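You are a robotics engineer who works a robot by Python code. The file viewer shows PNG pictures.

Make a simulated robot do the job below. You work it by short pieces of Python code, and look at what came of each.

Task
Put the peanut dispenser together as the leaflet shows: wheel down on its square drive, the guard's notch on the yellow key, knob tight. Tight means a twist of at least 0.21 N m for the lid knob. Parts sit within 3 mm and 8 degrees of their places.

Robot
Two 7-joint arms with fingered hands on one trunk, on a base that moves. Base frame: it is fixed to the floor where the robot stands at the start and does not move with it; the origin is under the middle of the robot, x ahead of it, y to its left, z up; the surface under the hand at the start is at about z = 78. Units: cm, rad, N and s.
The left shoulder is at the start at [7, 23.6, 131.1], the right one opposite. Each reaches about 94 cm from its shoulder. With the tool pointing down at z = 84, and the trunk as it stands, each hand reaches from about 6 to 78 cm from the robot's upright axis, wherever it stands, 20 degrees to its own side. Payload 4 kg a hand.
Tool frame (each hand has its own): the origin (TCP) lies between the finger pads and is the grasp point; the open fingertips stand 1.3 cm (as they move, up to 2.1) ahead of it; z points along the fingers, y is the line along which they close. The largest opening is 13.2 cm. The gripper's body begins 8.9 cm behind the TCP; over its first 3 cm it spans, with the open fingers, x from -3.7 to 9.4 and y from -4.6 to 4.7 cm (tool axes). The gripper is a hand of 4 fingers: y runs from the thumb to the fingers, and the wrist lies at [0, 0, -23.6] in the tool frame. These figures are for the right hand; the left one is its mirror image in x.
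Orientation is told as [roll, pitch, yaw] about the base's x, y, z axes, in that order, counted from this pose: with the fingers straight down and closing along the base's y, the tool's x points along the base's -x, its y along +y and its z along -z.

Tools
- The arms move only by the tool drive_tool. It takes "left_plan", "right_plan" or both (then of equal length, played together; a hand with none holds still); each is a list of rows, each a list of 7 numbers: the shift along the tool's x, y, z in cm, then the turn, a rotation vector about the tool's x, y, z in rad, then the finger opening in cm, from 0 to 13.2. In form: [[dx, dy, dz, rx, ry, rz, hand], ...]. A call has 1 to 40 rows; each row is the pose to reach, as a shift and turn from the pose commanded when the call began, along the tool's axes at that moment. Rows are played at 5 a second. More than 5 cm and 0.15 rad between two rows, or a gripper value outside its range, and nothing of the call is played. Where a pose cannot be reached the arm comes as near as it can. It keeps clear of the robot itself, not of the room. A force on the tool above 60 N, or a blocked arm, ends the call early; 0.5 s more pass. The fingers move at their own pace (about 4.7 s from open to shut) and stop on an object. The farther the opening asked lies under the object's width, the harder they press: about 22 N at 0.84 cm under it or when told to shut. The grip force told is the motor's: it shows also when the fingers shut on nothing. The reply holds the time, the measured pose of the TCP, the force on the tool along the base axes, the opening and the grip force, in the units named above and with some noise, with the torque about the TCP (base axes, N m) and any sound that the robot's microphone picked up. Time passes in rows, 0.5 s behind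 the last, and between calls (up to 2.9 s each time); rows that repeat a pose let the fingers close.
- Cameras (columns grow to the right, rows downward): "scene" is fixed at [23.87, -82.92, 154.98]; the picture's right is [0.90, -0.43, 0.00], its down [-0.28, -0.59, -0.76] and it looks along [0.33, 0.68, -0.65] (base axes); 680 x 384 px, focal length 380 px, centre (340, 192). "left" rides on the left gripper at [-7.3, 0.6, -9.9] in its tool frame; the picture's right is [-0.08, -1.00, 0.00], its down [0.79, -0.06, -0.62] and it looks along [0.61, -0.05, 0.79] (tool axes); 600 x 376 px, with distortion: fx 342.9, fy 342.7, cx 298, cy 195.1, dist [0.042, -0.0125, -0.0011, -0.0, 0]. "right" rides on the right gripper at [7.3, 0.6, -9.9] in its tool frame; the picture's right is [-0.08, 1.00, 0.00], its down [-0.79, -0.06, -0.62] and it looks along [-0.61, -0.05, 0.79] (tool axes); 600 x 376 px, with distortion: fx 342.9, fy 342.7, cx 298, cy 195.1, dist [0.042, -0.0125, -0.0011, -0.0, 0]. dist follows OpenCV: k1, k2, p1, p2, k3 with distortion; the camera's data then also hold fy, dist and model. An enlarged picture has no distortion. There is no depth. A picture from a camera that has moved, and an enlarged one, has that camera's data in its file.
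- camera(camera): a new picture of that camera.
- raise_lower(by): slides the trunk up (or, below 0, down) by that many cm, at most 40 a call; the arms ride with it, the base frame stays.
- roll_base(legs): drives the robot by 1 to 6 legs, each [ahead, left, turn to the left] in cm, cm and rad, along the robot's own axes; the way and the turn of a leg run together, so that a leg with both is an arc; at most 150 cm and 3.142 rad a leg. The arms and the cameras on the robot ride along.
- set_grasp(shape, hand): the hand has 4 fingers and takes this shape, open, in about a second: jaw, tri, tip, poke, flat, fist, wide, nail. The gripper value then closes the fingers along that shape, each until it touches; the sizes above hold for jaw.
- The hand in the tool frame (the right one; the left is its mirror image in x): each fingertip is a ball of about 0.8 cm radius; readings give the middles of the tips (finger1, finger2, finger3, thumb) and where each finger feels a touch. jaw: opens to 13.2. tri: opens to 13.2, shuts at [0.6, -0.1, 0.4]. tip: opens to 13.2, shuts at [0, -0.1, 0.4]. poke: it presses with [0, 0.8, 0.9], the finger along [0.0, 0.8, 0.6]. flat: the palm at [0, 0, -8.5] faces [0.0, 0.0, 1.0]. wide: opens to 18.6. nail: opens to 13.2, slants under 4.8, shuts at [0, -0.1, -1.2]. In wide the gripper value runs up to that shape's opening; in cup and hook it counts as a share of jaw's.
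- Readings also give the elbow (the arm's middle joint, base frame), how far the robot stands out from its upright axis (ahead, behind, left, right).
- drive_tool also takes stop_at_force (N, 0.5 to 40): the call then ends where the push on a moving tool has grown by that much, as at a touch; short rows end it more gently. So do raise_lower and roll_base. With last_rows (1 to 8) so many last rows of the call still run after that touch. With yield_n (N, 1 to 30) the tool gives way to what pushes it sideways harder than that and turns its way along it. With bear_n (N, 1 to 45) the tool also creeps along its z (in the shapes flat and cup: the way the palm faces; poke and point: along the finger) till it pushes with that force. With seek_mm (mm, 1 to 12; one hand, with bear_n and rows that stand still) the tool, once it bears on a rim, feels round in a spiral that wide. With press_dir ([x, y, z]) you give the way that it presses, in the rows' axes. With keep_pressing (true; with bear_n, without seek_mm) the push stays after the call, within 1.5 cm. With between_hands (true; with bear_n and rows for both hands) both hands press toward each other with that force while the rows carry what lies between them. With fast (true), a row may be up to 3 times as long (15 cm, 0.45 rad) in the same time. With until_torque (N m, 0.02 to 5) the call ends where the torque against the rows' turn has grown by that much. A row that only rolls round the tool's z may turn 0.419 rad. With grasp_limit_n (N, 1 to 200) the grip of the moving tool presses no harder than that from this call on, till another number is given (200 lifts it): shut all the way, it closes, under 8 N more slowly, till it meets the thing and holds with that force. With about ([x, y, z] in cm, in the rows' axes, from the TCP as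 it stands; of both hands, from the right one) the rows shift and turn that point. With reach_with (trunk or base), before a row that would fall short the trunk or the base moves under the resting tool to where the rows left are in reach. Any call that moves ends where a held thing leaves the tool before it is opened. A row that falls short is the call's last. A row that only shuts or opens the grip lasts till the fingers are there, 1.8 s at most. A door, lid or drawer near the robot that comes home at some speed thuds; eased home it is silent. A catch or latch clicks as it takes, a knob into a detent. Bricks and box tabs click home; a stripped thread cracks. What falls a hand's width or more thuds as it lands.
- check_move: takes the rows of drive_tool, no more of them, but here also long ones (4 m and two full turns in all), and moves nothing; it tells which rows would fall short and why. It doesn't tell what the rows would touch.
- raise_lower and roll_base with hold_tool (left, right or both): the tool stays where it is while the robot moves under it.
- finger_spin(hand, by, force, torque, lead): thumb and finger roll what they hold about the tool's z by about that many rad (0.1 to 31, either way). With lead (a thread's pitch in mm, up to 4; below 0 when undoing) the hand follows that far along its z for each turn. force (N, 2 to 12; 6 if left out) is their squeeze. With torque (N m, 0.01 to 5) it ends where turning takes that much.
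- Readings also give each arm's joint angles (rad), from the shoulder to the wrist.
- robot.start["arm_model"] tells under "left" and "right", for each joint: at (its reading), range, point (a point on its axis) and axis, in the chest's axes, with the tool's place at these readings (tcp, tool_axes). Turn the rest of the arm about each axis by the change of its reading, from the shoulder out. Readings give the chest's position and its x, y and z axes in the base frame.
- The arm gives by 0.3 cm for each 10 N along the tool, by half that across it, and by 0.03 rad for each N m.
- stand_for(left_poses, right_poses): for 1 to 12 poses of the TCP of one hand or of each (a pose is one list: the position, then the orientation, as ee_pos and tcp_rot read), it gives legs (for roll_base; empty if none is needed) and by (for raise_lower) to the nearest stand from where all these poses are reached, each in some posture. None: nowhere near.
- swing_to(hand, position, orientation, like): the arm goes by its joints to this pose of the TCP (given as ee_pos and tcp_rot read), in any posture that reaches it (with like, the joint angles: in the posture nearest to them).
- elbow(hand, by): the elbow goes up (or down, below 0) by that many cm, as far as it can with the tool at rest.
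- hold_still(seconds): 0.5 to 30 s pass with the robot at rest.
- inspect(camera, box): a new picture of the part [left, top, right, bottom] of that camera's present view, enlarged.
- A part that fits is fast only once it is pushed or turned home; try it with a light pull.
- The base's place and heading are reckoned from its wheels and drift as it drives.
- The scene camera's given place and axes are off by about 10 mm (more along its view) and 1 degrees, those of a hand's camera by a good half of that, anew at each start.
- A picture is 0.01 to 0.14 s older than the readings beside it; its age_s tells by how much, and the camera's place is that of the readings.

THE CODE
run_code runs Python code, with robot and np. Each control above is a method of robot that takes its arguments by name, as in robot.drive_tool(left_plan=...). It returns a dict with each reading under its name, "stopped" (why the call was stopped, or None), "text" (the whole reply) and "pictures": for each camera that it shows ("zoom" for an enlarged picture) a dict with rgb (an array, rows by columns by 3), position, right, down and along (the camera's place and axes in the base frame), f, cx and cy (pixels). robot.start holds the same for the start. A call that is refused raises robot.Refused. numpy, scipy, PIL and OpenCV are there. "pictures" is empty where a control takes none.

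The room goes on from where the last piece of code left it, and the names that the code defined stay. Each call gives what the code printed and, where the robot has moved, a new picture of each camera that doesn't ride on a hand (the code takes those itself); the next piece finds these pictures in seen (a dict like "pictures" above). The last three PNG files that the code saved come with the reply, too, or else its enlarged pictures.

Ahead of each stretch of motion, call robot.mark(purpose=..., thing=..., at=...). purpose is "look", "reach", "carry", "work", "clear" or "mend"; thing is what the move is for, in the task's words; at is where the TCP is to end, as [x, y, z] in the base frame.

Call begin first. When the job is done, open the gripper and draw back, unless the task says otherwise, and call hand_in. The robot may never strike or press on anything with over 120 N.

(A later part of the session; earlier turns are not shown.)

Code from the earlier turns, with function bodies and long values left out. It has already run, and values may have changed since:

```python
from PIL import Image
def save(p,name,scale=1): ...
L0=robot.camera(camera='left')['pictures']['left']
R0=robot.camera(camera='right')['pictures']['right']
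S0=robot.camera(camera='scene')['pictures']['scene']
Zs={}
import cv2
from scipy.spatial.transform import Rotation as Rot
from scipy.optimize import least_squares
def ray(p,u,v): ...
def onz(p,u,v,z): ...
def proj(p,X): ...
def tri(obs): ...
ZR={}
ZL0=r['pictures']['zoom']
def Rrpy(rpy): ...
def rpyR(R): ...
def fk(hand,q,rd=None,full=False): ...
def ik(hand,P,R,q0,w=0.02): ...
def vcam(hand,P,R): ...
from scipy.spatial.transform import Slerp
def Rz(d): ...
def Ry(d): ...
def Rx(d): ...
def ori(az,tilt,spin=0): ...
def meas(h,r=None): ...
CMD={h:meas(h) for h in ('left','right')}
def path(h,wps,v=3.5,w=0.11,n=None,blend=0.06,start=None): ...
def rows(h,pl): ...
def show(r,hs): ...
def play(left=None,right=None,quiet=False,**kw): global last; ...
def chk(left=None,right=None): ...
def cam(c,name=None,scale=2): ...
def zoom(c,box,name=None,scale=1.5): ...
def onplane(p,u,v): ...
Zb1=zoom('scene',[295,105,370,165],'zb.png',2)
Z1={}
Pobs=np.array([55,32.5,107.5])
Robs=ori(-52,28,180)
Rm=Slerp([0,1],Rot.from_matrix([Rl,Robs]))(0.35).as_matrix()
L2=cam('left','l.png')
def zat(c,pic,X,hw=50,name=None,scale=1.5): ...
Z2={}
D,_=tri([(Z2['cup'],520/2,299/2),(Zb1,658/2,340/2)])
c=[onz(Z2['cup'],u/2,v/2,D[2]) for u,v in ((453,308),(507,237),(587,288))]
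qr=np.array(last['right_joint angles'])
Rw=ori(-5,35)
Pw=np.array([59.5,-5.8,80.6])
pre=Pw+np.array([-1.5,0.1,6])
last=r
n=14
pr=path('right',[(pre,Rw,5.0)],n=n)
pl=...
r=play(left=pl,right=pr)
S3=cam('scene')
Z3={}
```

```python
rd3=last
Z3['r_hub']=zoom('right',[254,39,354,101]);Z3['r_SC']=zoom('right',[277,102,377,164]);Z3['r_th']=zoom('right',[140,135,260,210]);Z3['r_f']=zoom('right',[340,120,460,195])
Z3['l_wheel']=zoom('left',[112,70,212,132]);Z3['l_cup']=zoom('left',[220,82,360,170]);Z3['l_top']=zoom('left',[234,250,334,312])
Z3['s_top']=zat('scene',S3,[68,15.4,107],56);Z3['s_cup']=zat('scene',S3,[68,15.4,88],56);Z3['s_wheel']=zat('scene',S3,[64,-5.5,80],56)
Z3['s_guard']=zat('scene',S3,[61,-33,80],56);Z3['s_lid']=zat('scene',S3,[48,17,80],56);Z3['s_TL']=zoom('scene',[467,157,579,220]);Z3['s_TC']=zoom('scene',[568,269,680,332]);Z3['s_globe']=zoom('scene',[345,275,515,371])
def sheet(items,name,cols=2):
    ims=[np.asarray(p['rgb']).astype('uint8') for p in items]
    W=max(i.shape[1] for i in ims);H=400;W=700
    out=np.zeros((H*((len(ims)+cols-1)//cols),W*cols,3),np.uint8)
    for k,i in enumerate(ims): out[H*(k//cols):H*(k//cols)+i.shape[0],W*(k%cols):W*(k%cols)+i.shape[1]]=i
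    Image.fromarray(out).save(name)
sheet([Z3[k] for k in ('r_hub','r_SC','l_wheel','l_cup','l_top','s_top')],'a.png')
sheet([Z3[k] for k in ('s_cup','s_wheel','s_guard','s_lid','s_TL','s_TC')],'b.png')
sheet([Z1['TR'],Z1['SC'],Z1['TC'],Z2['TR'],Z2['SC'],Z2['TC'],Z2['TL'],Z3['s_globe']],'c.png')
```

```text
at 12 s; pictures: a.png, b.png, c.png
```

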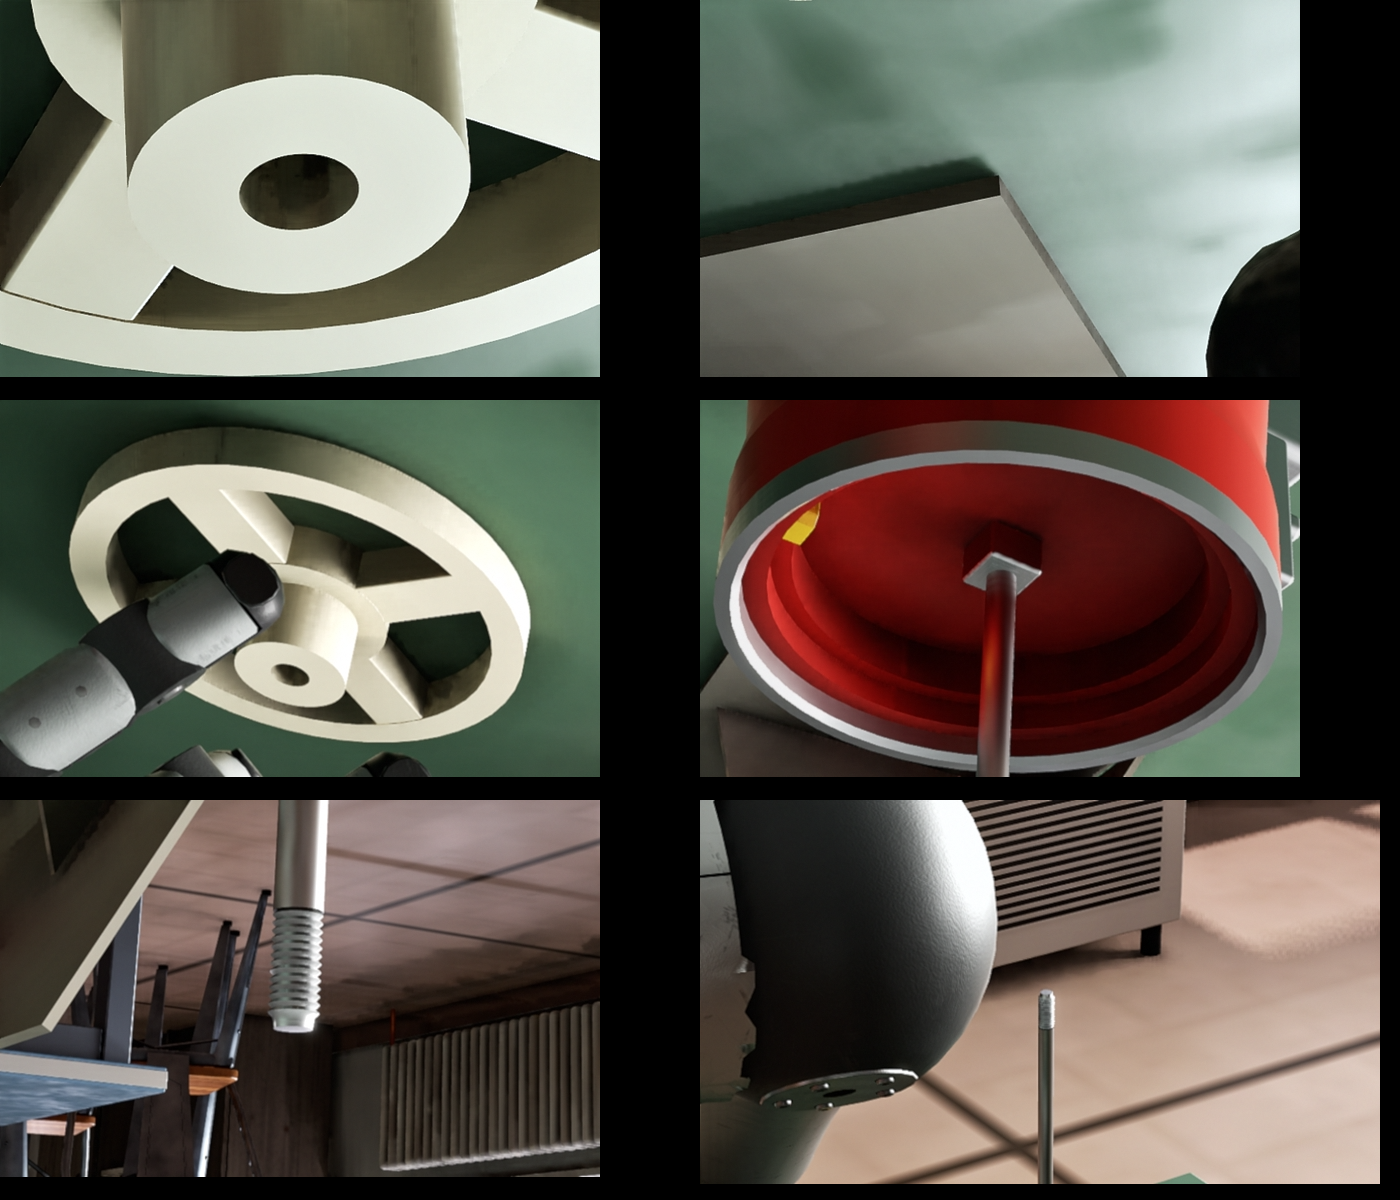

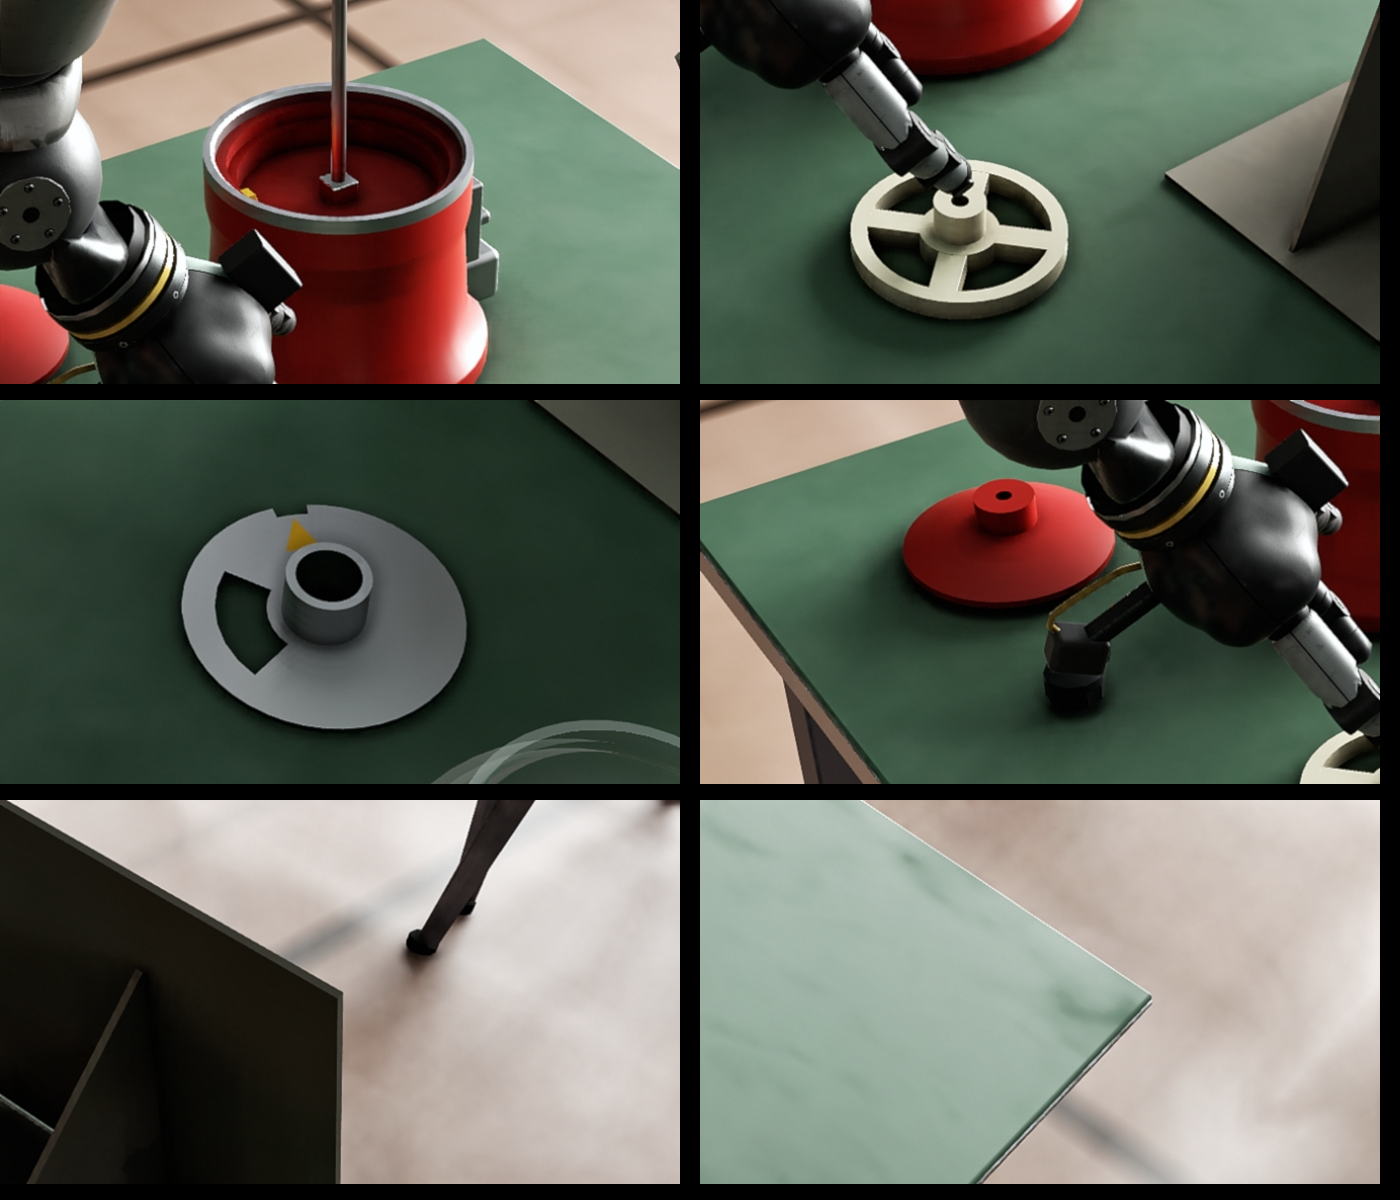

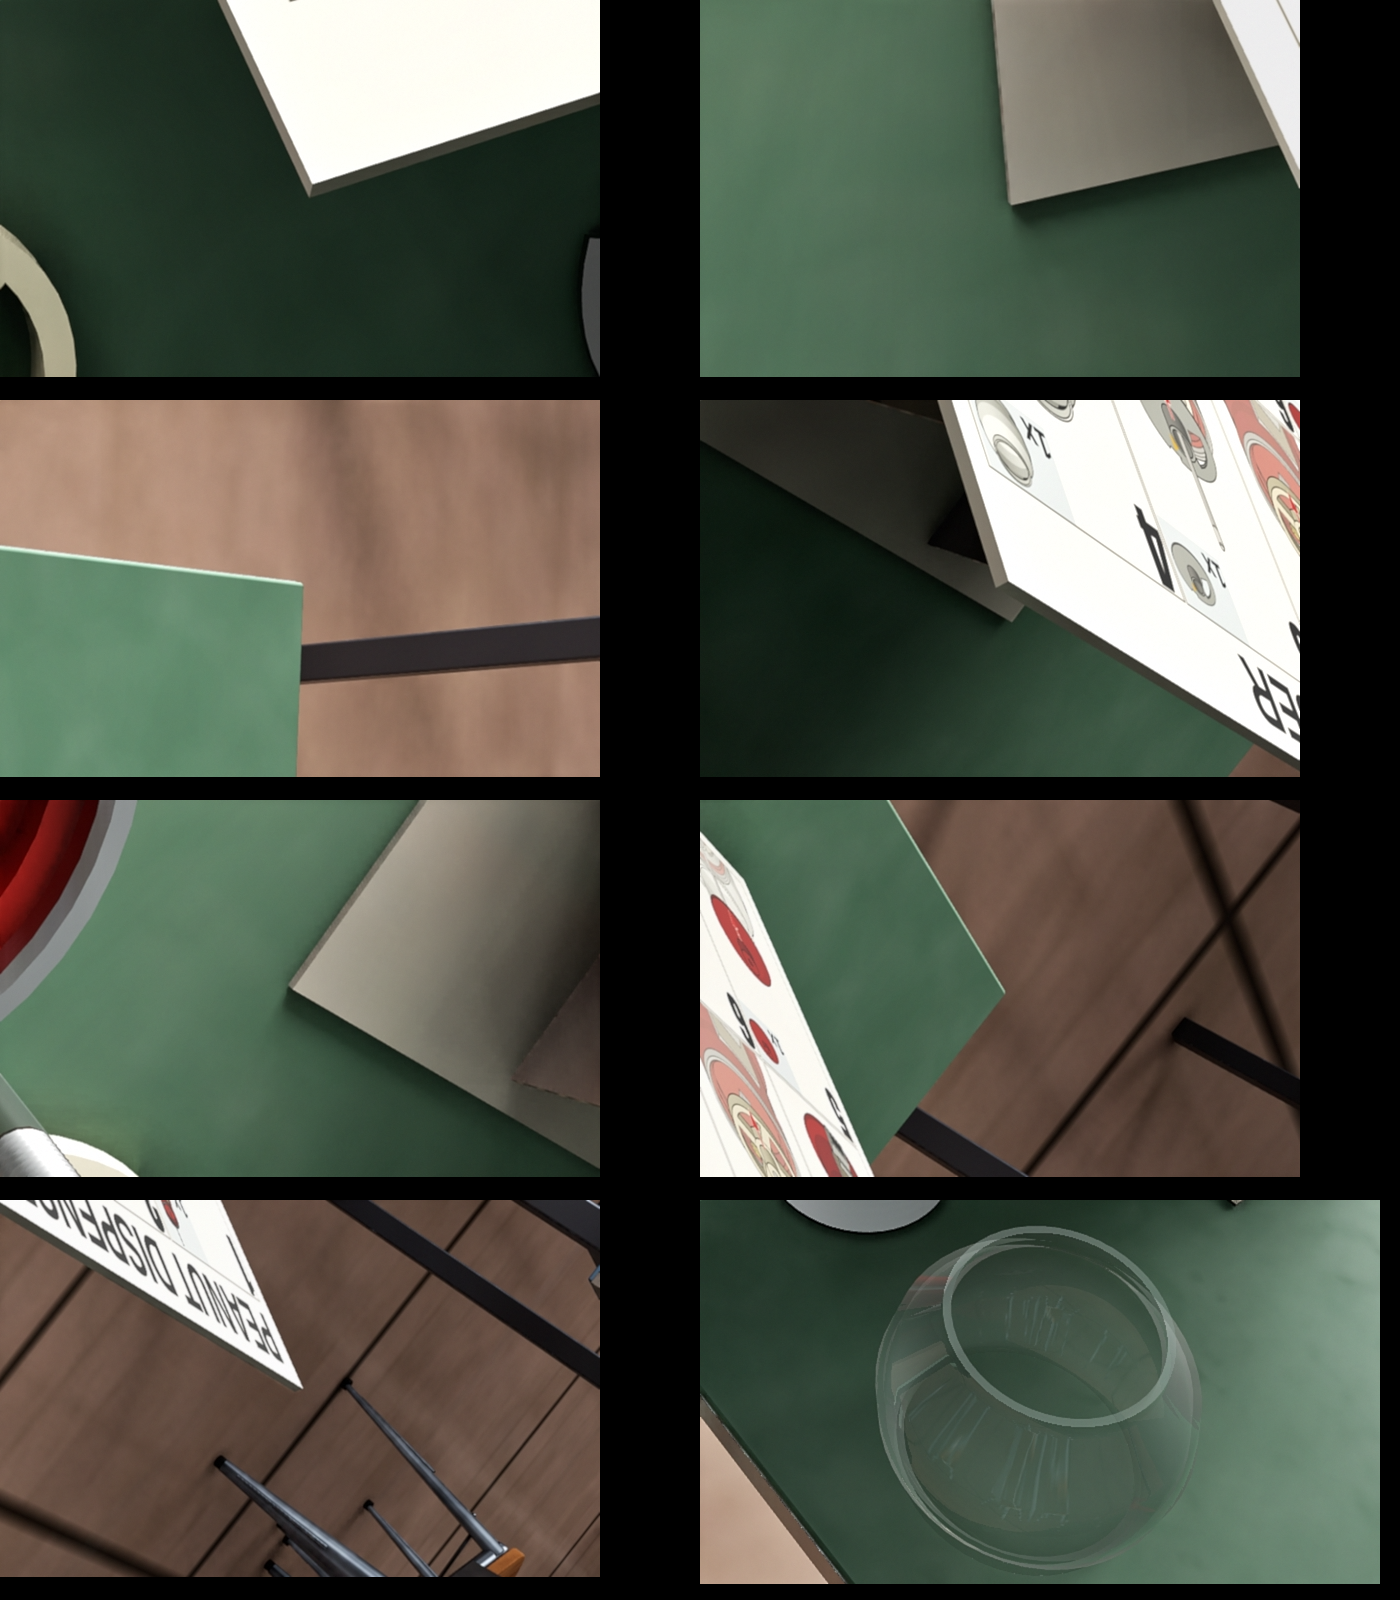

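```python
OBS=[]
def ob(n,c,st,p,u,v,s=1.5): OBS.append((n,c,st,p,u,v,s))
ob('wheel','right','R0',ZR['wheel'],447/1.5,339/1.5);ob('wheel','left','L1',Z1['wheel'],479/1.5,533/1.5);ob('wheel','left','L2',Z2['top'],292/1.5,397/1.5)
ob('wheel','right','R3',Z3['r_hub'],299,192);ob('wheel','left','L3',Z3['l_wheel'],292,275);ob('wheel','scene','S',Z3['s_wheel'],260,201)
ob('guard','right','R0',ZR['guard'],417.5/1.5,352/1.5);ob('guard','left','L1',Z1['guard'],495/1.5,320/1.5);ob('guard','left','L2',Z2['guard'],468/1.5,280/1.5);ob('guard','scene','S',Z3['s_guard'],329,175.5)
ob('arrow','right','R0',ZR['guard'],669/1.5,344/1.5);ob('arrow','left','L1',Z1['guard'],276/1.5,242/1.5);ob('arrow','left','L2',Z2['guard'],358/1.5,106/1.5);ob('arrow','scene','S',Z3['s_guard'],295,118)
ob('gw','right','R0',ZR['guard'],315/1.5,146/1.5);ob('gw','left','L1',Z1['guard'],470/1.5,444/1.5);ob('gw','left','L2',Z2['guard'],335/1.5,372/1.5);ob('gw','scene','S',Z3['s_guard'],255,274)
ob('rod','left','L2',Z2['top'],376/1.5,202/1.5);ob('rod','left','L3',Z3['l_top'],293,228);ob('rod','scene','S',Z3['s_top'],346.5,193)
ob('drive','left','L2',Z2['drive'],437/1.5,291/1.5);ob('drive','left','L3',Z3['l_cup'],302,175.5);ob('drive','scene','S',Zb1,658/2,340/2)
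ob('SC','right','R3',Z3['r_SC'],300,195);ob('SC','right','R0',R0,691/2,368/2,1);ob('SC','left','L1',Z1['SC'],313,205,2);ob('SC','left','L2',Z2['SC'],294,188,2);ob('SC','scene','S',Z3['s_wheel'],466,174)
ob('SC2','left','L2',Z2['TR'],312,221,2);ob('SC2','scene','S',Zs['guard'],783/1.5,167/1.5)
ob('TR','left','L1',Z1['TR'],309,197,2);ob('TR','left','L2',Z2['TR'],297,187,2);ob('TR','left','L3',Z3['l_top'],42,226,2);ob('TR','scene','S',Zs['base'],805/1.5,215/1.5);ob('TR','right','R0',R0,768/2,737/2,1.5)
ob('TL','left','L2',Z2['TL'],302,188,2);ob('TL','scene','S',Z3['s_TL'],343,193,2)
ob('TC','left','L1',Z1['TC'],302,185,2);ob('TC','left','L2',Z2['TC'],304,193,2);ob('TC','scene','S',Z3['s_TC'],451,196,2)
ob('lid','left','L0',ZL0,259.5/1.5,161/1.5);ob('lid','scene','S',Z3['s_lid'],304,95.5)
ob('knob','left','L0',ZL0,764/1.5,208/1.5,3);ob('knob','scene','S',Zs['lid'],347/1.5,282/1.5,2)
ob('TC0','left','L0',L0,388/2,286/2,1);ob('TC0','scene','S',S0,430/2,308/2,1)
CAL={c:np.zeros(6) for c in ('left','right','scene')}
def corr(p,c,e=None,e2=None):
    e=CAL[c] if e is None else e
    if e2 is not None: e=e+e2
    M=np.stack([p['right'],p['down'],p['along']],1);q=dict(p)
    q['position']=np.array(p['position'])+M@e[:3];M=M@Rot.from_rotvec(e[3:]).as_matrix()
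    q['right'],q['down'],q['along']=M.T;return q
KNOWN=[]  # (cam, pic, X world, u, v, sigma)
def bundle(verbose=True):
    global PT,ST
    names=sorted({o[0] for o in OBS});sts=sorted({o[2] for o in OBS if o[2]!='S'})
    X0=[tri([(o[3],o[4],o[5]) for o in OBS if o[0]==n])[0] for n in names]
    def un(x):
        cal=dict(zip(('left','right','scene'),x[:18].reshape(3,6)));st=dict(zip(sts,x[18:18+6*len(sts)].reshape(-1,6)));st['S']=np.zeros(6)
        return cal,st,dict(zip(names,x[18+6*len(sts):].reshape(-1,3)))
    def f(x):
        cal,st,pt=un(x);r=[]
        for n,c,s_,p,u,v,s in OBS: r+=list((proj(corr(p,c,cal[c],st[s_]),pt[n])[0]-[u,v])/s)
        for c,p,X,u,v,s in KNOWN: r+=list((proj(corr(p,c,cal[c]),X)[0]-[u,v])/s)
        for c in cal: r+=list(cal[c]/(np.array([1,1,1.5,.017,.017,.017])*(1 if c=='scene' else .5)))
        for s_ in sts: r+=list(st[s_]/np.array([.05,.05,.05,.001,.001,.001]))
        r+=list((pt['rod']-pt['drive'])[:2]/0.03);r+=[(pt['SC'][2]-pt['SC2'][2])/.03,(pt['TC'][2]-pt['TC0'][2])/.05,(pt['SC'][2]-.3-pt['TC0'][2])/.1,(pt['arrow'][2]-pt['gw'][2])/.03]
        return np.array(r)
    s=least_squares(f,np.r_[np.zeros(18+6*len(sts)),np.ravel(X0)],x_scale='jac')
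    cal,ST,PT=un(s.x);CAL.update(cal)
    cov=np.linalg.inv(s.jac.T@s.jac);sd=un(np.sqrt(np.diag(cov)))
    if verbose:
        for c in cal: print(c,cal[c],sd[0][c])
        for n in names: print(n,PT[n],sd[2][n])
        print('rms',np.sqrt(np.mean(s.fun**2)),[(o[0],o[2],s.fun[2*i:2*i+2].round(1)) for i,o in enumerate(OBS) if np.abs(s.fun[2*i:2*i+2]).max()>2],s.fun[2*len(OBS):2*len(OBS)+2*len(KNOWN)])
bundle()
print([p['position'] for p in Z1.values()])
def draw(p,pts=(),circles=(),scale=1.5,polys=()):
    im=cv2.resize(np.asarray(p['rgb']).astype('uint8'),None,fx=scale,fy=scale,interpolation=cv2.INTER_CUBIC)
    for X in pts:
        u,v=proj(p,X)[0]*scale;cv2.drawMarker(im,(int(u),int(v)),(0,255,255),cv2.MARKER_CROSS,12,1)
    for X,rr in circles:
        a=np.linspace(0,2*np.pi,73);uv=proj(p,np.array(X)+rr*np.stack([np.cos(a),np.sin(a),0*a],1))*scale
        cv2.polylines(im,[np.round(uv*8).astype('int32')],False,(0,255,255),1,cv2.LINE_AA,3)
    for Pq in polys: cv2.polylines(im,[np.round(proj(p,Pq)*scale*8).astype('int32')],False,(255,0,255),1,cv2.LINE_AA,3)
    return im
def ball(p,X,rr=.8):
    d=X-p['position'];d/=np.linalg.norm(d);a=np.cross(d,[0,0,1]);a/=np.linalg.norm(a);b=np.cross(d,a);t=np.linspace(0,2*np.pi,50)[:,None]
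    return X+rr*(np.cos(t)*a+np.sin(t)*b)
P,R=meas('right');tips=[P+R@np.array(t) for t in last['right_fingertips']]
ims=[]
for k in ('r_th','r_f'):
    p=corr(Z3[k],'right');ims.append(draw(p,pts=tips[1::2],polys=[ball(p,t) for t in tips[1::2]],scale=1.2))
Image.fromarray(np.hstack(ims)).save('a.png')
print('box corners, tool frame')
for uv in ((429,22),(478,81),(440,107),(392,52)):
    o,d=ray(corr(Z3['s'],'scene'),uv[0]/1.5,uv[1]/1.5);o=R.T@(o-P);d=R.T@d
    print([o+d*(y-o[1])/d[1] for y in (-2,0,2)])
```

```text
left [ 0.268 -0.361  0.514  0.     0.004  0.004] [0.109 0.139 0.139 0.002 0.002 0.002]
right [ 0.049  0.46   0.243 -0.003  0.015  0.   ] [0.148 0.209 0.163 0.004 0.003 0.003]
scene [-0.194  0.505 -0.596  0.008  0.007 -0.02 ] [0.356 0.443 0.334 0.003 0.003 0.002]
SC [72.484 -4.684 78.289] [0.118 0.12  0.192]
SC2 [ 81.466 -45.671  78.296] [0.173 0.252 0.195]
TC [112.476 -67.655  77.943] [0.266 0.334 0.209]
TC0 [32.458 35.53  77.949] [0.188 0.183 0.208]
TL [ 85.622 -44.823 104.59 ] [0.176 0.243 0.164]
TR [ 76.41   -3.737 104.471] [0.113 0.113 0.154]
arrow [ 63.241 -27.528  78.367] [0.111 0.183 0.213]
drive [68.483 15.725 89.005] [0.112 0.084 0.193]
guard [ 61.807 -32.51   80.622] [0.114 0.198 0.209]
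gw [ 57.55  -34.187  78.362] [0.115 0.204 0.213]
knob [47.985  9.626 79.967] [0.121 0.157 0.291]
lid [48.692 23.46  82.052] [0.095 0.131 0.258]
rod [ 68.494  15.717 107.355] [0.109 0.083 0.154]
wheel [60.416 -5.237 80.97 ] [0.091 0.123 0.205]
rms 0.3668809415583772 [] []
[array([ 87.46,   9.85, 130.54]), array([ 87.46,   9.85, 130.54]), array([ 87.46,   9.85, 130.54]), array([ 87.46,   9.85, 130.54]), array([ 87.46,   9.85, 130.54]), array([ 87.46,   9.85, 130.54]), array([ 87.46,   9.85, 130.54])]
box corners, tool frame
[array([ -6.256,  -2.   , -15.233]), array([ -5.995,   0.   , -13.801]), array([ -5.734,   2.   , -12.369])]
[array([ -6.057,  -2.   , -11.395]), array([-5.791,  0.   , -9.866]), array([-5.525,  2.   , -8.336])]
[array([ -4.171,  -2.   , -11.59 ]), array([ -3.857,   0.   , -10.065]), array([-3.543,  2.   , -8.541])]
[array([ -4.337,  -2.   , -15.246]), array([ -4.027,   0.   , -13.814]), array([ -3.718,   2.   , -12.383])]
at 12 s; pictures: a.png
```

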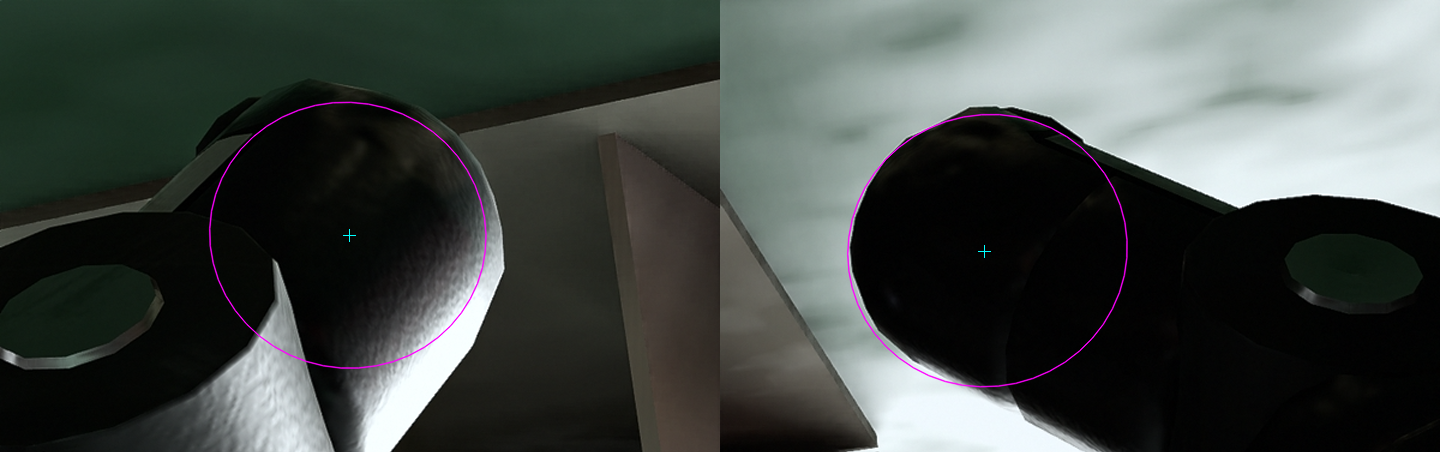

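```python
KNOWN.append(('right',Z3['r_f'],tips[1],(985-720)/1.2,248/1.2,10))
KNOWN.append(('right',Z3['r_th'],tips[3],345/1.2,238/1.2,12))
bundle()
def C(p,c,st=None): return corr(p,c,CAL[c],ST[st] if st else None)
def ang(d): return np.degrees(np.arctan2(d[1],d[0]))
zr=C(ZR['wheel'],'right','R0');z1=C(Z1['wheel'],'left','L1');z2=C(Z2['top'],'left','L2')
print('window corner',tri([(zr,612/1.5,372/1.5),(z1,197/1.5,385/1.5)]),tri([(zr,305/1.5,440/1.5),(z1,678/1.5,250/1.5)]))
zs=PT['wheel'][2]-1.8
for a,b in (((535,123),(305,440)),((585,155),(353,467)),((291,182),(612,372)),((257,234),(574,417))):
    A=onz(zr,a[0]/1.5,a[1]/1.5,zs);B=onz(zr,b[0]/1.5,b[1]/1.5,zs);print('spoke',ang(B-A),(A+B)/2)
print('wheel R',[np.linalg.norm((onz(zr,u/1.5,v/1.5,zs)-PT['wheel'])[:2]) for u,v in ((204,310),(676,265),(420,509),(450,69))])
zh=C(Z3['r_hub'],'right','R3')
print('hub d',np.linalg.norm(onz(zh,127,192,PT['wheel'][2])-onz(zh,471,175,PT['wheel'][2])),'bore',np.linalg.norm(onz(zh,239,195,PT['wheel'][2])-onz(zh,359,188,PT['wheel'][2])))
zd=C(Z2['drive'],'left','L2');c=[onz(zd,u/1.5,v/1.5,PT['drive'][2]) for u,v in ((331,305),(418,193),(543,273))]
print('drive',[(np.linalg.norm(c[i+1]-c[i]),ang(c[i+1]-c[i])) for i in range(2)])
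zt=C(Z3['l_top'],'left','L3');dist=np.linalg.norm(zt['position']-PT['rod'])
print('rod d',48/zt['f']*((PT['rod']-zt['position'])@zt['along']))
zc=C(Z3['l_cup'],'left','L3')
print('key',tri([(zc,100,128),(C(Zb1,'scene'),465/2,365/2)]))
A=PT['drive'][:2]
circ=[([*A,91.2],6.95),([*A,91.2],6.6),([*A,87.95],5.2),([*A,89.45],5.2),([*A,89.45],5.7),([*A,90.1],5.7),([*A,90.1],6.3)]
Image.fromarray(draw(zc,circles=circ,scale=2)).save('a.png');Image.fromarray(draw(C(Z2['cup'],'left','L2'),circles=circ,scale=2)).save('b.png')
```

```text
left [ 0.271 -0.36   0.52   0.     0.004  0.004] [0.107 0.115 0.111 0.002 0.002 0.002]
right [ 0.06   0.461  0.261 -0.003  0.015  0.001] [0.063 0.071 0.119 0.003 0.002 0.003]
scene [-0.193  0.493 -0.567  0.007  0.007 -0.02 ] [0.332 0.412 0.27  0.003 0.003 0.002]
SC [72.483 -4.679 78.294] [0.092 0.072 0.102]
SC2 [ 81.46  -45.655  78.301] [0.143 0.182 0.106]
TC [112.458 -67.635  77.948] [0.204 0.25  0.131]
TC0 [32.464 35.527 77.954] [0.187 0.182 0.128]
TL [ 85.614 -44.809 104.59 ] [0.14  0.174 0.113]
TR [ 76.409  -3.734 104.472] [0.087 0.076 0.089]
arrow [ 63.241 -27.514  78.373] [0.092 0.11  0.122]
drive [68.485 15.726 89.009] [0.095 0.062 0.117]
guard [ 61.807 -32.494  80.626] [0.097 0.121 0.122]
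gw [ 57.551 -34.17   78.368] [0.1   0.127 0.123]
knob [47.987  9.628 79.978] [0.12  0.151 0.219]
lid [48.695 23.457 82.064] [0.093 0.13  0.181]
rod [ 68.496  15.717 107.357] [0.092 0.062 0.096]
wheel [60.419 -5.23  80.977] [0.078 0.062 0.097]
rms 0.3634507171121228 [] [-0.093  0.195  0.157 -0.213]
window corner (array([62.46 , -1.135, 79.154]), [0.02, 0.02]) (array([63.73 , -8.418, 79.136]), [0.0, 0.0])
spoke -35.265598833560645 [60.014 -5.807 79.177]
spoke -35.042589932239245 [60.827 -4.67  79.177]
spoke 55.023937695811505 [59.849 -4.828 79.177]
spoke 55.036684691097534 [60.988 -5.647 79.177]
wheel R [np.float64(5.418471459253966), np.float64(5.4147013379009294), np.float64(5.442126416460621), np.float64(5.403563584987273)]
hub d 2.6263690700767968 bore 0.9216076312305564
drive [(np.float64(1.542476135301173), np.float64(9.40125309123923)), (np.float64(1.4908792063070615), np.float64(-80.60663194022689))]
rod d 0.7415566823198593
key (array([62.764, 14.932, 90.095]), [0.03, 0.03])
at 12 s; pictures: a.png, b.png
```

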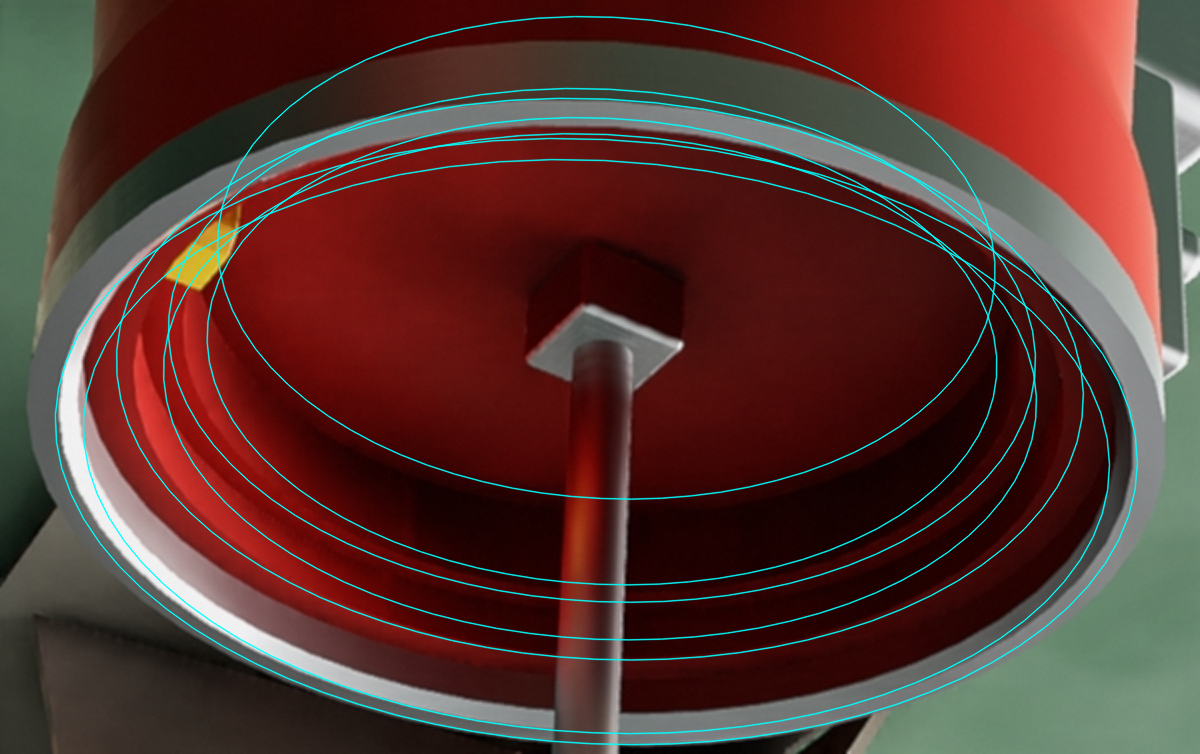

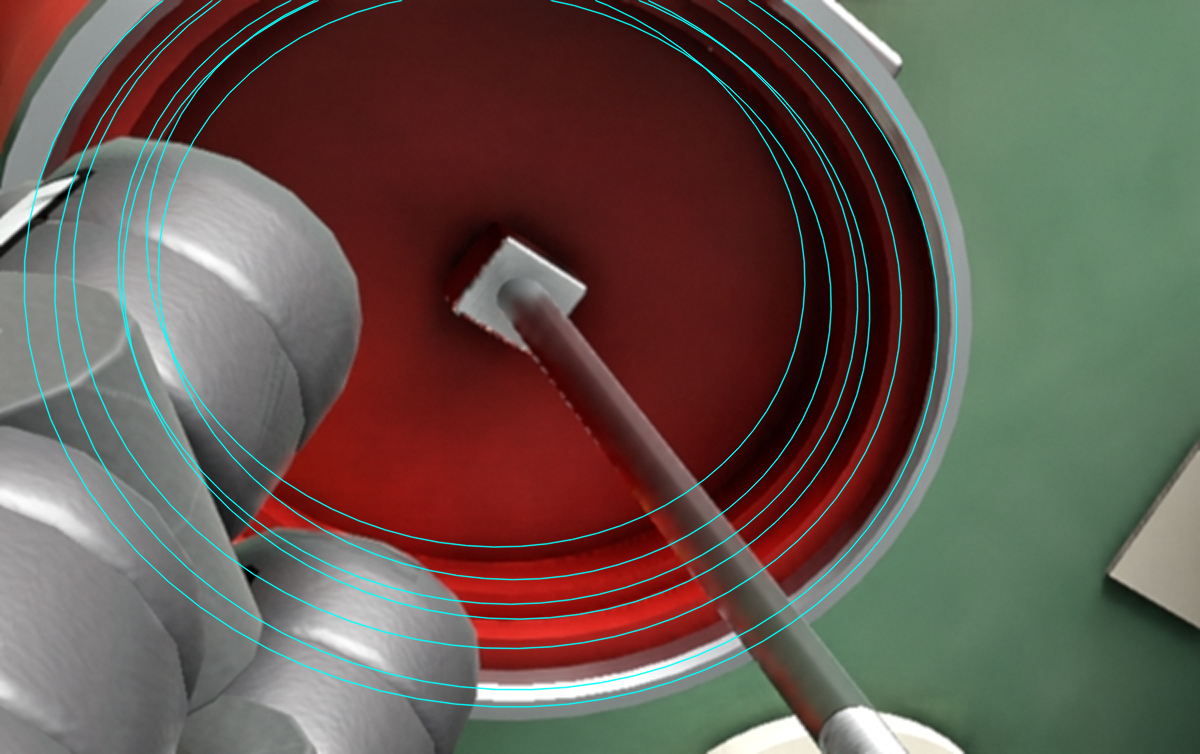

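```python
def sync(h): CMD[h]=(meas(h)[0],CMD[h][1])
PIN=np.array([0,0,0.43])
def hold(h,o,n=1): return [(CMD[h][0],CMD[h][1],o)]*n
Rw=ori(-5,39);Pw=np.array([*PT['wheel'][:2],80.38])-Rw@PIN
sync('right')
robot.mark(purpose='reach',thing='wheel',at=list(Pw))
r=play(right=path('right',[(Pw+[0,0,2.5],Rw,4.4),(Pw,Rw,4.0)],v=1.8,blend=0.1))
print(Pw,r['right_fingertips'])
R4=cam('right','r.png');S4=cam('scene');L4=cam('left')
zl=zat('left',L4,Pw,50);zs_=zat('scene',S4,Pw,56);sheet([zl,zs_],'a.png')
```

```text
t 13.9 stopped: None
right pos [60.05, -5.4, 80.61] cmd [60.149 -5.206 80.714] rot [-0.002, -0.676, -0.092] F [-0.1, 0.2, 0.0] T [-0.02, 0.03, -0.01] open 4.12 grip 0.0 q [1.407, 0.178, -2.166, 1.552, -0.845, -0.827, 1.417]
{"right joints allow a turn about the tool's z of": [4.712, -4.712]}
[60.149 -5.206 80.714] [[2.37, 10.14, -1.22], [-0.02, 2.76, 0.56], [-2.34, 10.16, -1.17], [0.04, -2.98, 0.34]]
at 14 s; pictures: scene, r.png, a.png
```

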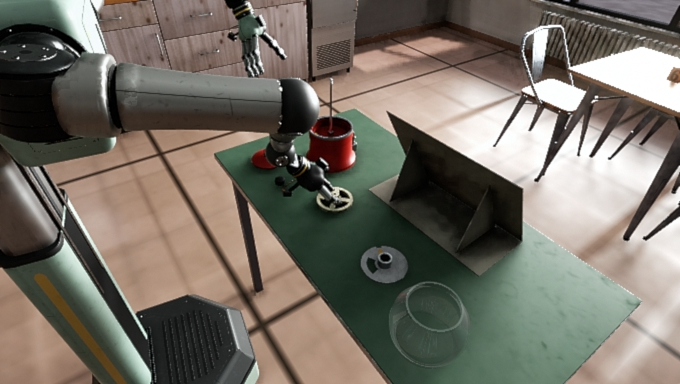

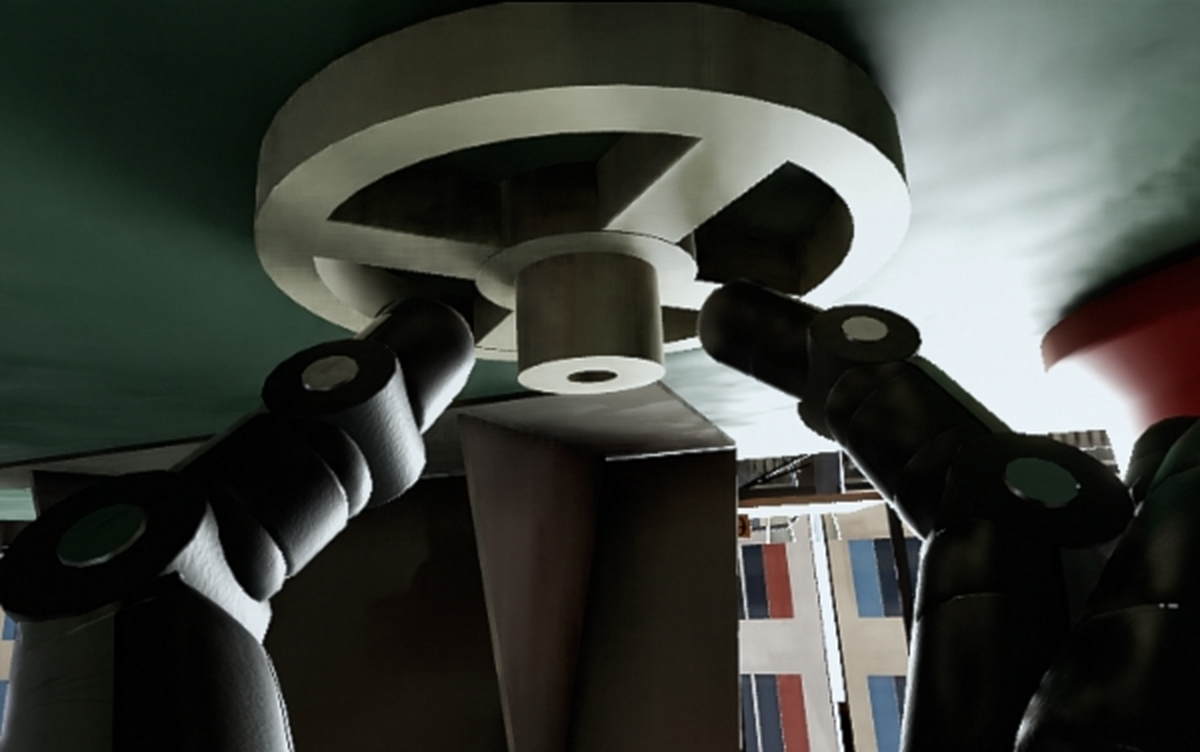

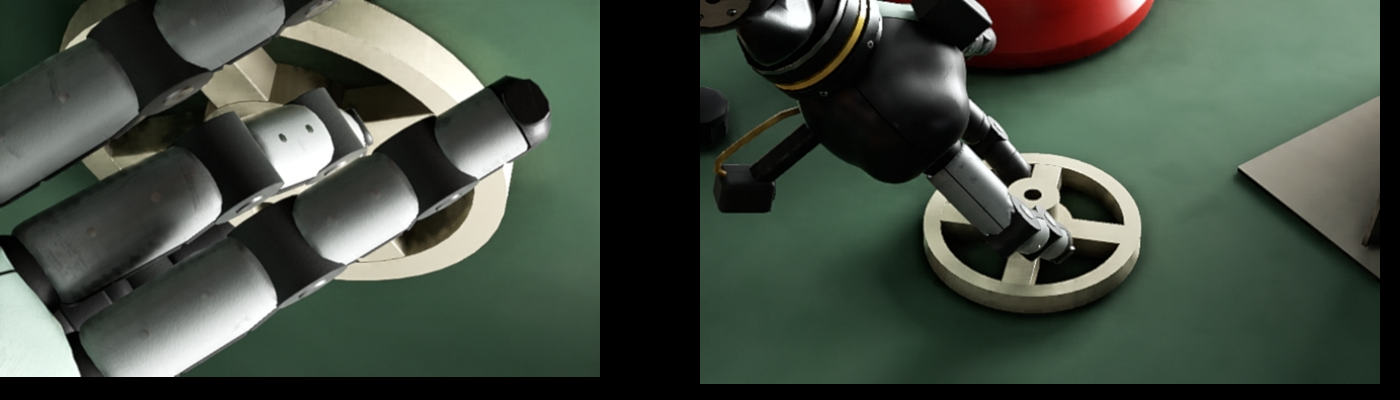

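```python
p=C(R4,'right');P,R=meas('right')
print(proj(p,PT['wheel'])*2, R.T@(PT['wheel']-[0,0,.6]-P),(PT['wheel']-p['position'])@p['along'])
Pc=CMD['right'][0]+[0.06,0.06,0.08]
r=play(right=[(Pc,Rw,2.8),(Pc,Rw,1.7),(Pc,Rw,1.7)],grasp_limit_n=14)
print(r['text'])
R5=cam('right','r.png')
```

```text
[[591.009 375.493]] [-0.129  0.204  0.401] 12.296325869145583
t 15.6 stopped: None
right pos [60.15, -5.36, 80.68] cmd [60.209 -5.146 80.794] rot [0.0, -0.68, -0.089] F [0.3, -1.0, -0.2] T [-0.02, -0.01, -0.01] open 2.27 grip 13.7 q [1.407, 0.178, -2.168, 1.55, -0.843, -0.826, 1.415]
{'left_mean force': [0.07, -0.08, 0.18], 'right_mean force': [-0.21, -0.25, -0.09], 'right_touch': [None, [0.12, 1.24, 0.41], None, [-0.01, -1.46, 0.34]], "right joints allow a turn about the tool's z of": [4.712, -4.712]}
time: 15.6
left_ee_pos: [54.71, 32.51, 107.66]
left_tcp_rot: [-0.003, 0.489, 2.233]
left_contact_force: [-1.8, -0.5, -0.5]
left_mean force: [0.07, -0.08, 0.18]
left_torque: [-0.01, -0.03, 0.01]
left_opening: 13.17
left_finger_force: 0.1
left_shape: jaw
left_fingertips: [[-2.3, 7.43, 0.62], [-0.04, 7.41, 0.49], [2.28, 7.3, 0.56], [0.07, -7.61, 0.39]]
left_joint angles: [1.773, 1.292, -1.667, 1.901, -1.164, 0.213, -0.236]
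left_elbow: [19.21, 55.95, 133.25]
right_ee_pos: [60.15, -5.36, 80.68]
right_tcp_rot: [0.0, -0.68, -0.089]
right_contact_force: [0.3, -1.0, -0.2]
right_mean force: [-0.21, -0.25, -0.09]
right_torque: [-0.02, -0.01, -0.01]
right_opening: 2.27
right_finger_force: 13.7
right_shape: tip
right_fingertips: [[2.32, 9.01, -0.18], [-0.01, 1.72, 0.39], [-2.26, 9.01, -0.28], [0.01, -2.15, 0.26]]
right_touch: [-, [0.12, 1.24, 0.41], -, [-0.01, -1.46, 0.34]]
right_joint angles: [1.407, 0.178, -2.168, 1.55, -0.843, -0.826, 1.415]
right_elbow: [41.17, -26.95, 123.61]
right joints allow a turn about the tool's z of: [4.712, -4.712]
trunk travel left (down, up): [-79.0, 15.0]
robot x, y, heading: [-0.14, 0.25, -0.002]
stands out: [63.9, 28.8, 63.4, 34.6]
chest position: [0.43, 0.12, 131.05]
chest axes: [[1.0, 0.0, -0.0035], [0.0, 1.0, -0.0015], [0.0035, 0.0015, 1.0]]
at 16 s; pictures: scene, r.png
```

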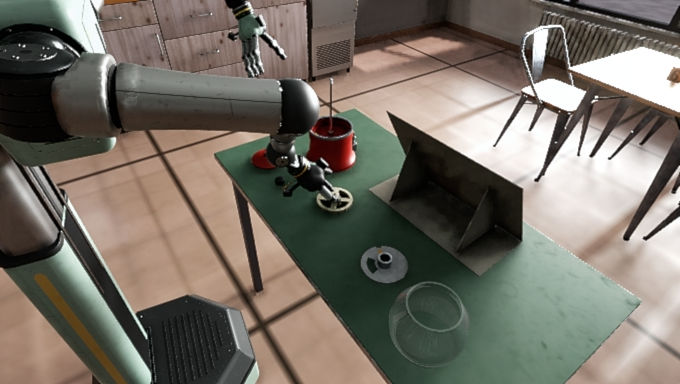

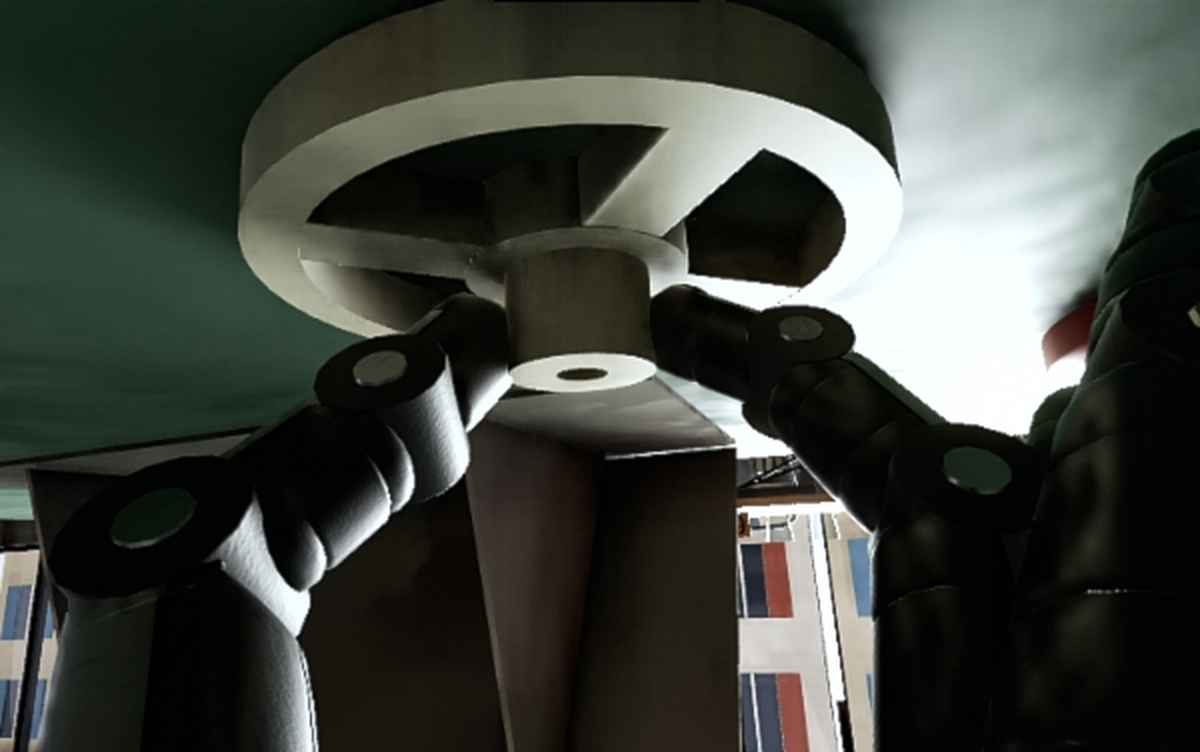

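```python
W0=PT['wheel']
for uv in ((535,123),(585,155),(612,372),(574,417),(512,253),(524,320),(493,370),(413,386),(367,355),(354,289)):
    X=onz(zr,uv[0]/1.5,uv[1]/1.5,zs)-W0;print((Rz(-54.95)@X).round(2),end=' ')
print()
p=C(R5,'right');P,R=meas('right')
cs=[onz(p,u/2,v/2,zs) for u,v in ((668,128),(764,149),(307,222),(300,259),(585,225),(664,236))]
print(np.array(cs));H=onz(p,582/2,374/2,W0[2]);print(H)
def fit_pose(obs,x0,prior=None):
    # obs: (pic, model point, u, v); pose = position + rotvec (applied on Rz(yaw))
    def f(x):
        Rm_=Rot.from_rotvec([x[3],x[4],0]).as_matrix()@Rz(x[5])
        r=np.concatenate([(proj(p,x[:3]+Rm_@np.array(m))[0]-[u,v]) for p,m,u,v in obs])
        return r if prior is None else np.r_[r,prior(x)]
    s=least_squares(f,x0);return s.x,s.fun
a_,b_=4.5,0.7
obs=[(p,(-a_,b_,-1.8),307/2,222/2),(p,(-a_,-b_,-1.8),300/2,259/2),(p,(-b_,a_,-1.8),668/2,128/2),(p,(b_,a_,-1.8),764/2,149/2),(p,(0,0,0),582/2,374/2),(p,(-b_,1.87,-1.8),585/2,225/2),(p,(b_,1.87,-1.8),664/2,236/2)]
x,res=fit_pose(obs,np.r_[W0,0,0,57]);print(x,res)
print('hub top in tool',R.T@(x[:3]-P))
```

```text
[-0.69  4.52 -1.8 ] [ 0.69  4.52 -1.8 ] [ 4.52  0.7  -1.8 ] [ 4.49 -0.7  -1.8 ] [ 0.69  1.87 -1.8 ] [ 1.92  0.7  -1.8 ] [ 2.07 -0.7  -1.8 ] [ 0.69 -2.01 -1.8 ] [-0.71 -1.9  -1.8 ] [-1.9  -0.69 -1.8 ] 
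[[56.201 -3.634 79.177]
 [56.941 -2.416 79.177]
 [57.448 -9.037 79.177]
 [58.621 -9.841 79.177]
 [58.492 -5.015 79.177]
 [59.195 -3.804 79.177]]
[60.838 -5.521 80.977]
[60.098 -5.409 81.142  0.001  0.006 58.187] [-0.739 -0.086  1.465  0.331  0.32  -0.314  1.036  0.097  0.036 -0.722 -1.612  0.043 -0.733  0.696]
hub top in tool [-0.254 -0.053 -0.389]
at 16 s; pictures: none, as the robot has not moved
```

```python
hubT=R.T@(x[:3]-P)
AX=PT['rod'][:2].copy();ZROD=PT['rod'][2]
Rp=ori(36.2,39);Pp=np.array([*AX,ZROD+3.0+1.0])-Rp@hubT
robot.mark(purpose='carry',thing='wheel',at=list(np.array([*AX,90.95])-Rp@hubT))
sync('right');P0=CMD['right'][0]
pl=path('right',[(P0+[0,0,8],ori(-3,39),None),([60.5,-1,103],ori(15,39),None),([63.5,7,113],ori(28,39),None),(Pp,Rp,None)],v=3.0,blend=0.06)
r=play(right=pl)
R6=cam('right','r.png');S6=cam('scene');L6=cam('left')
Z6=dict(l=zat('left',L6,[*AX,109],85,'a.png',2),s=zat('scene',S6,[*AX,109],56,'b.png',2));rd6=last
```

```text
t 19.7 stopped: None
right pos [68.61, 16.05, 111.0] cmd [ 68.503  15.788 110.894] rot [0.003, -0.678, 0.632] F [-0.4, 0.3, -1.4] T [0.0, 0.02, 0.03] open 2.25 grip 13.8 q [1.836, 0.024, -1.822, 1.311, -0.871, -0.115, 0.702]
{'right_touch': [None, [0.13, 1.23, 0.41], None, [0.0, -1.33, 0.34]], "right joints allow a turn about the tool's z of": [3.491, -4.189]}
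at 20 s; pictures: scene, r.png, a.png, b.png
```

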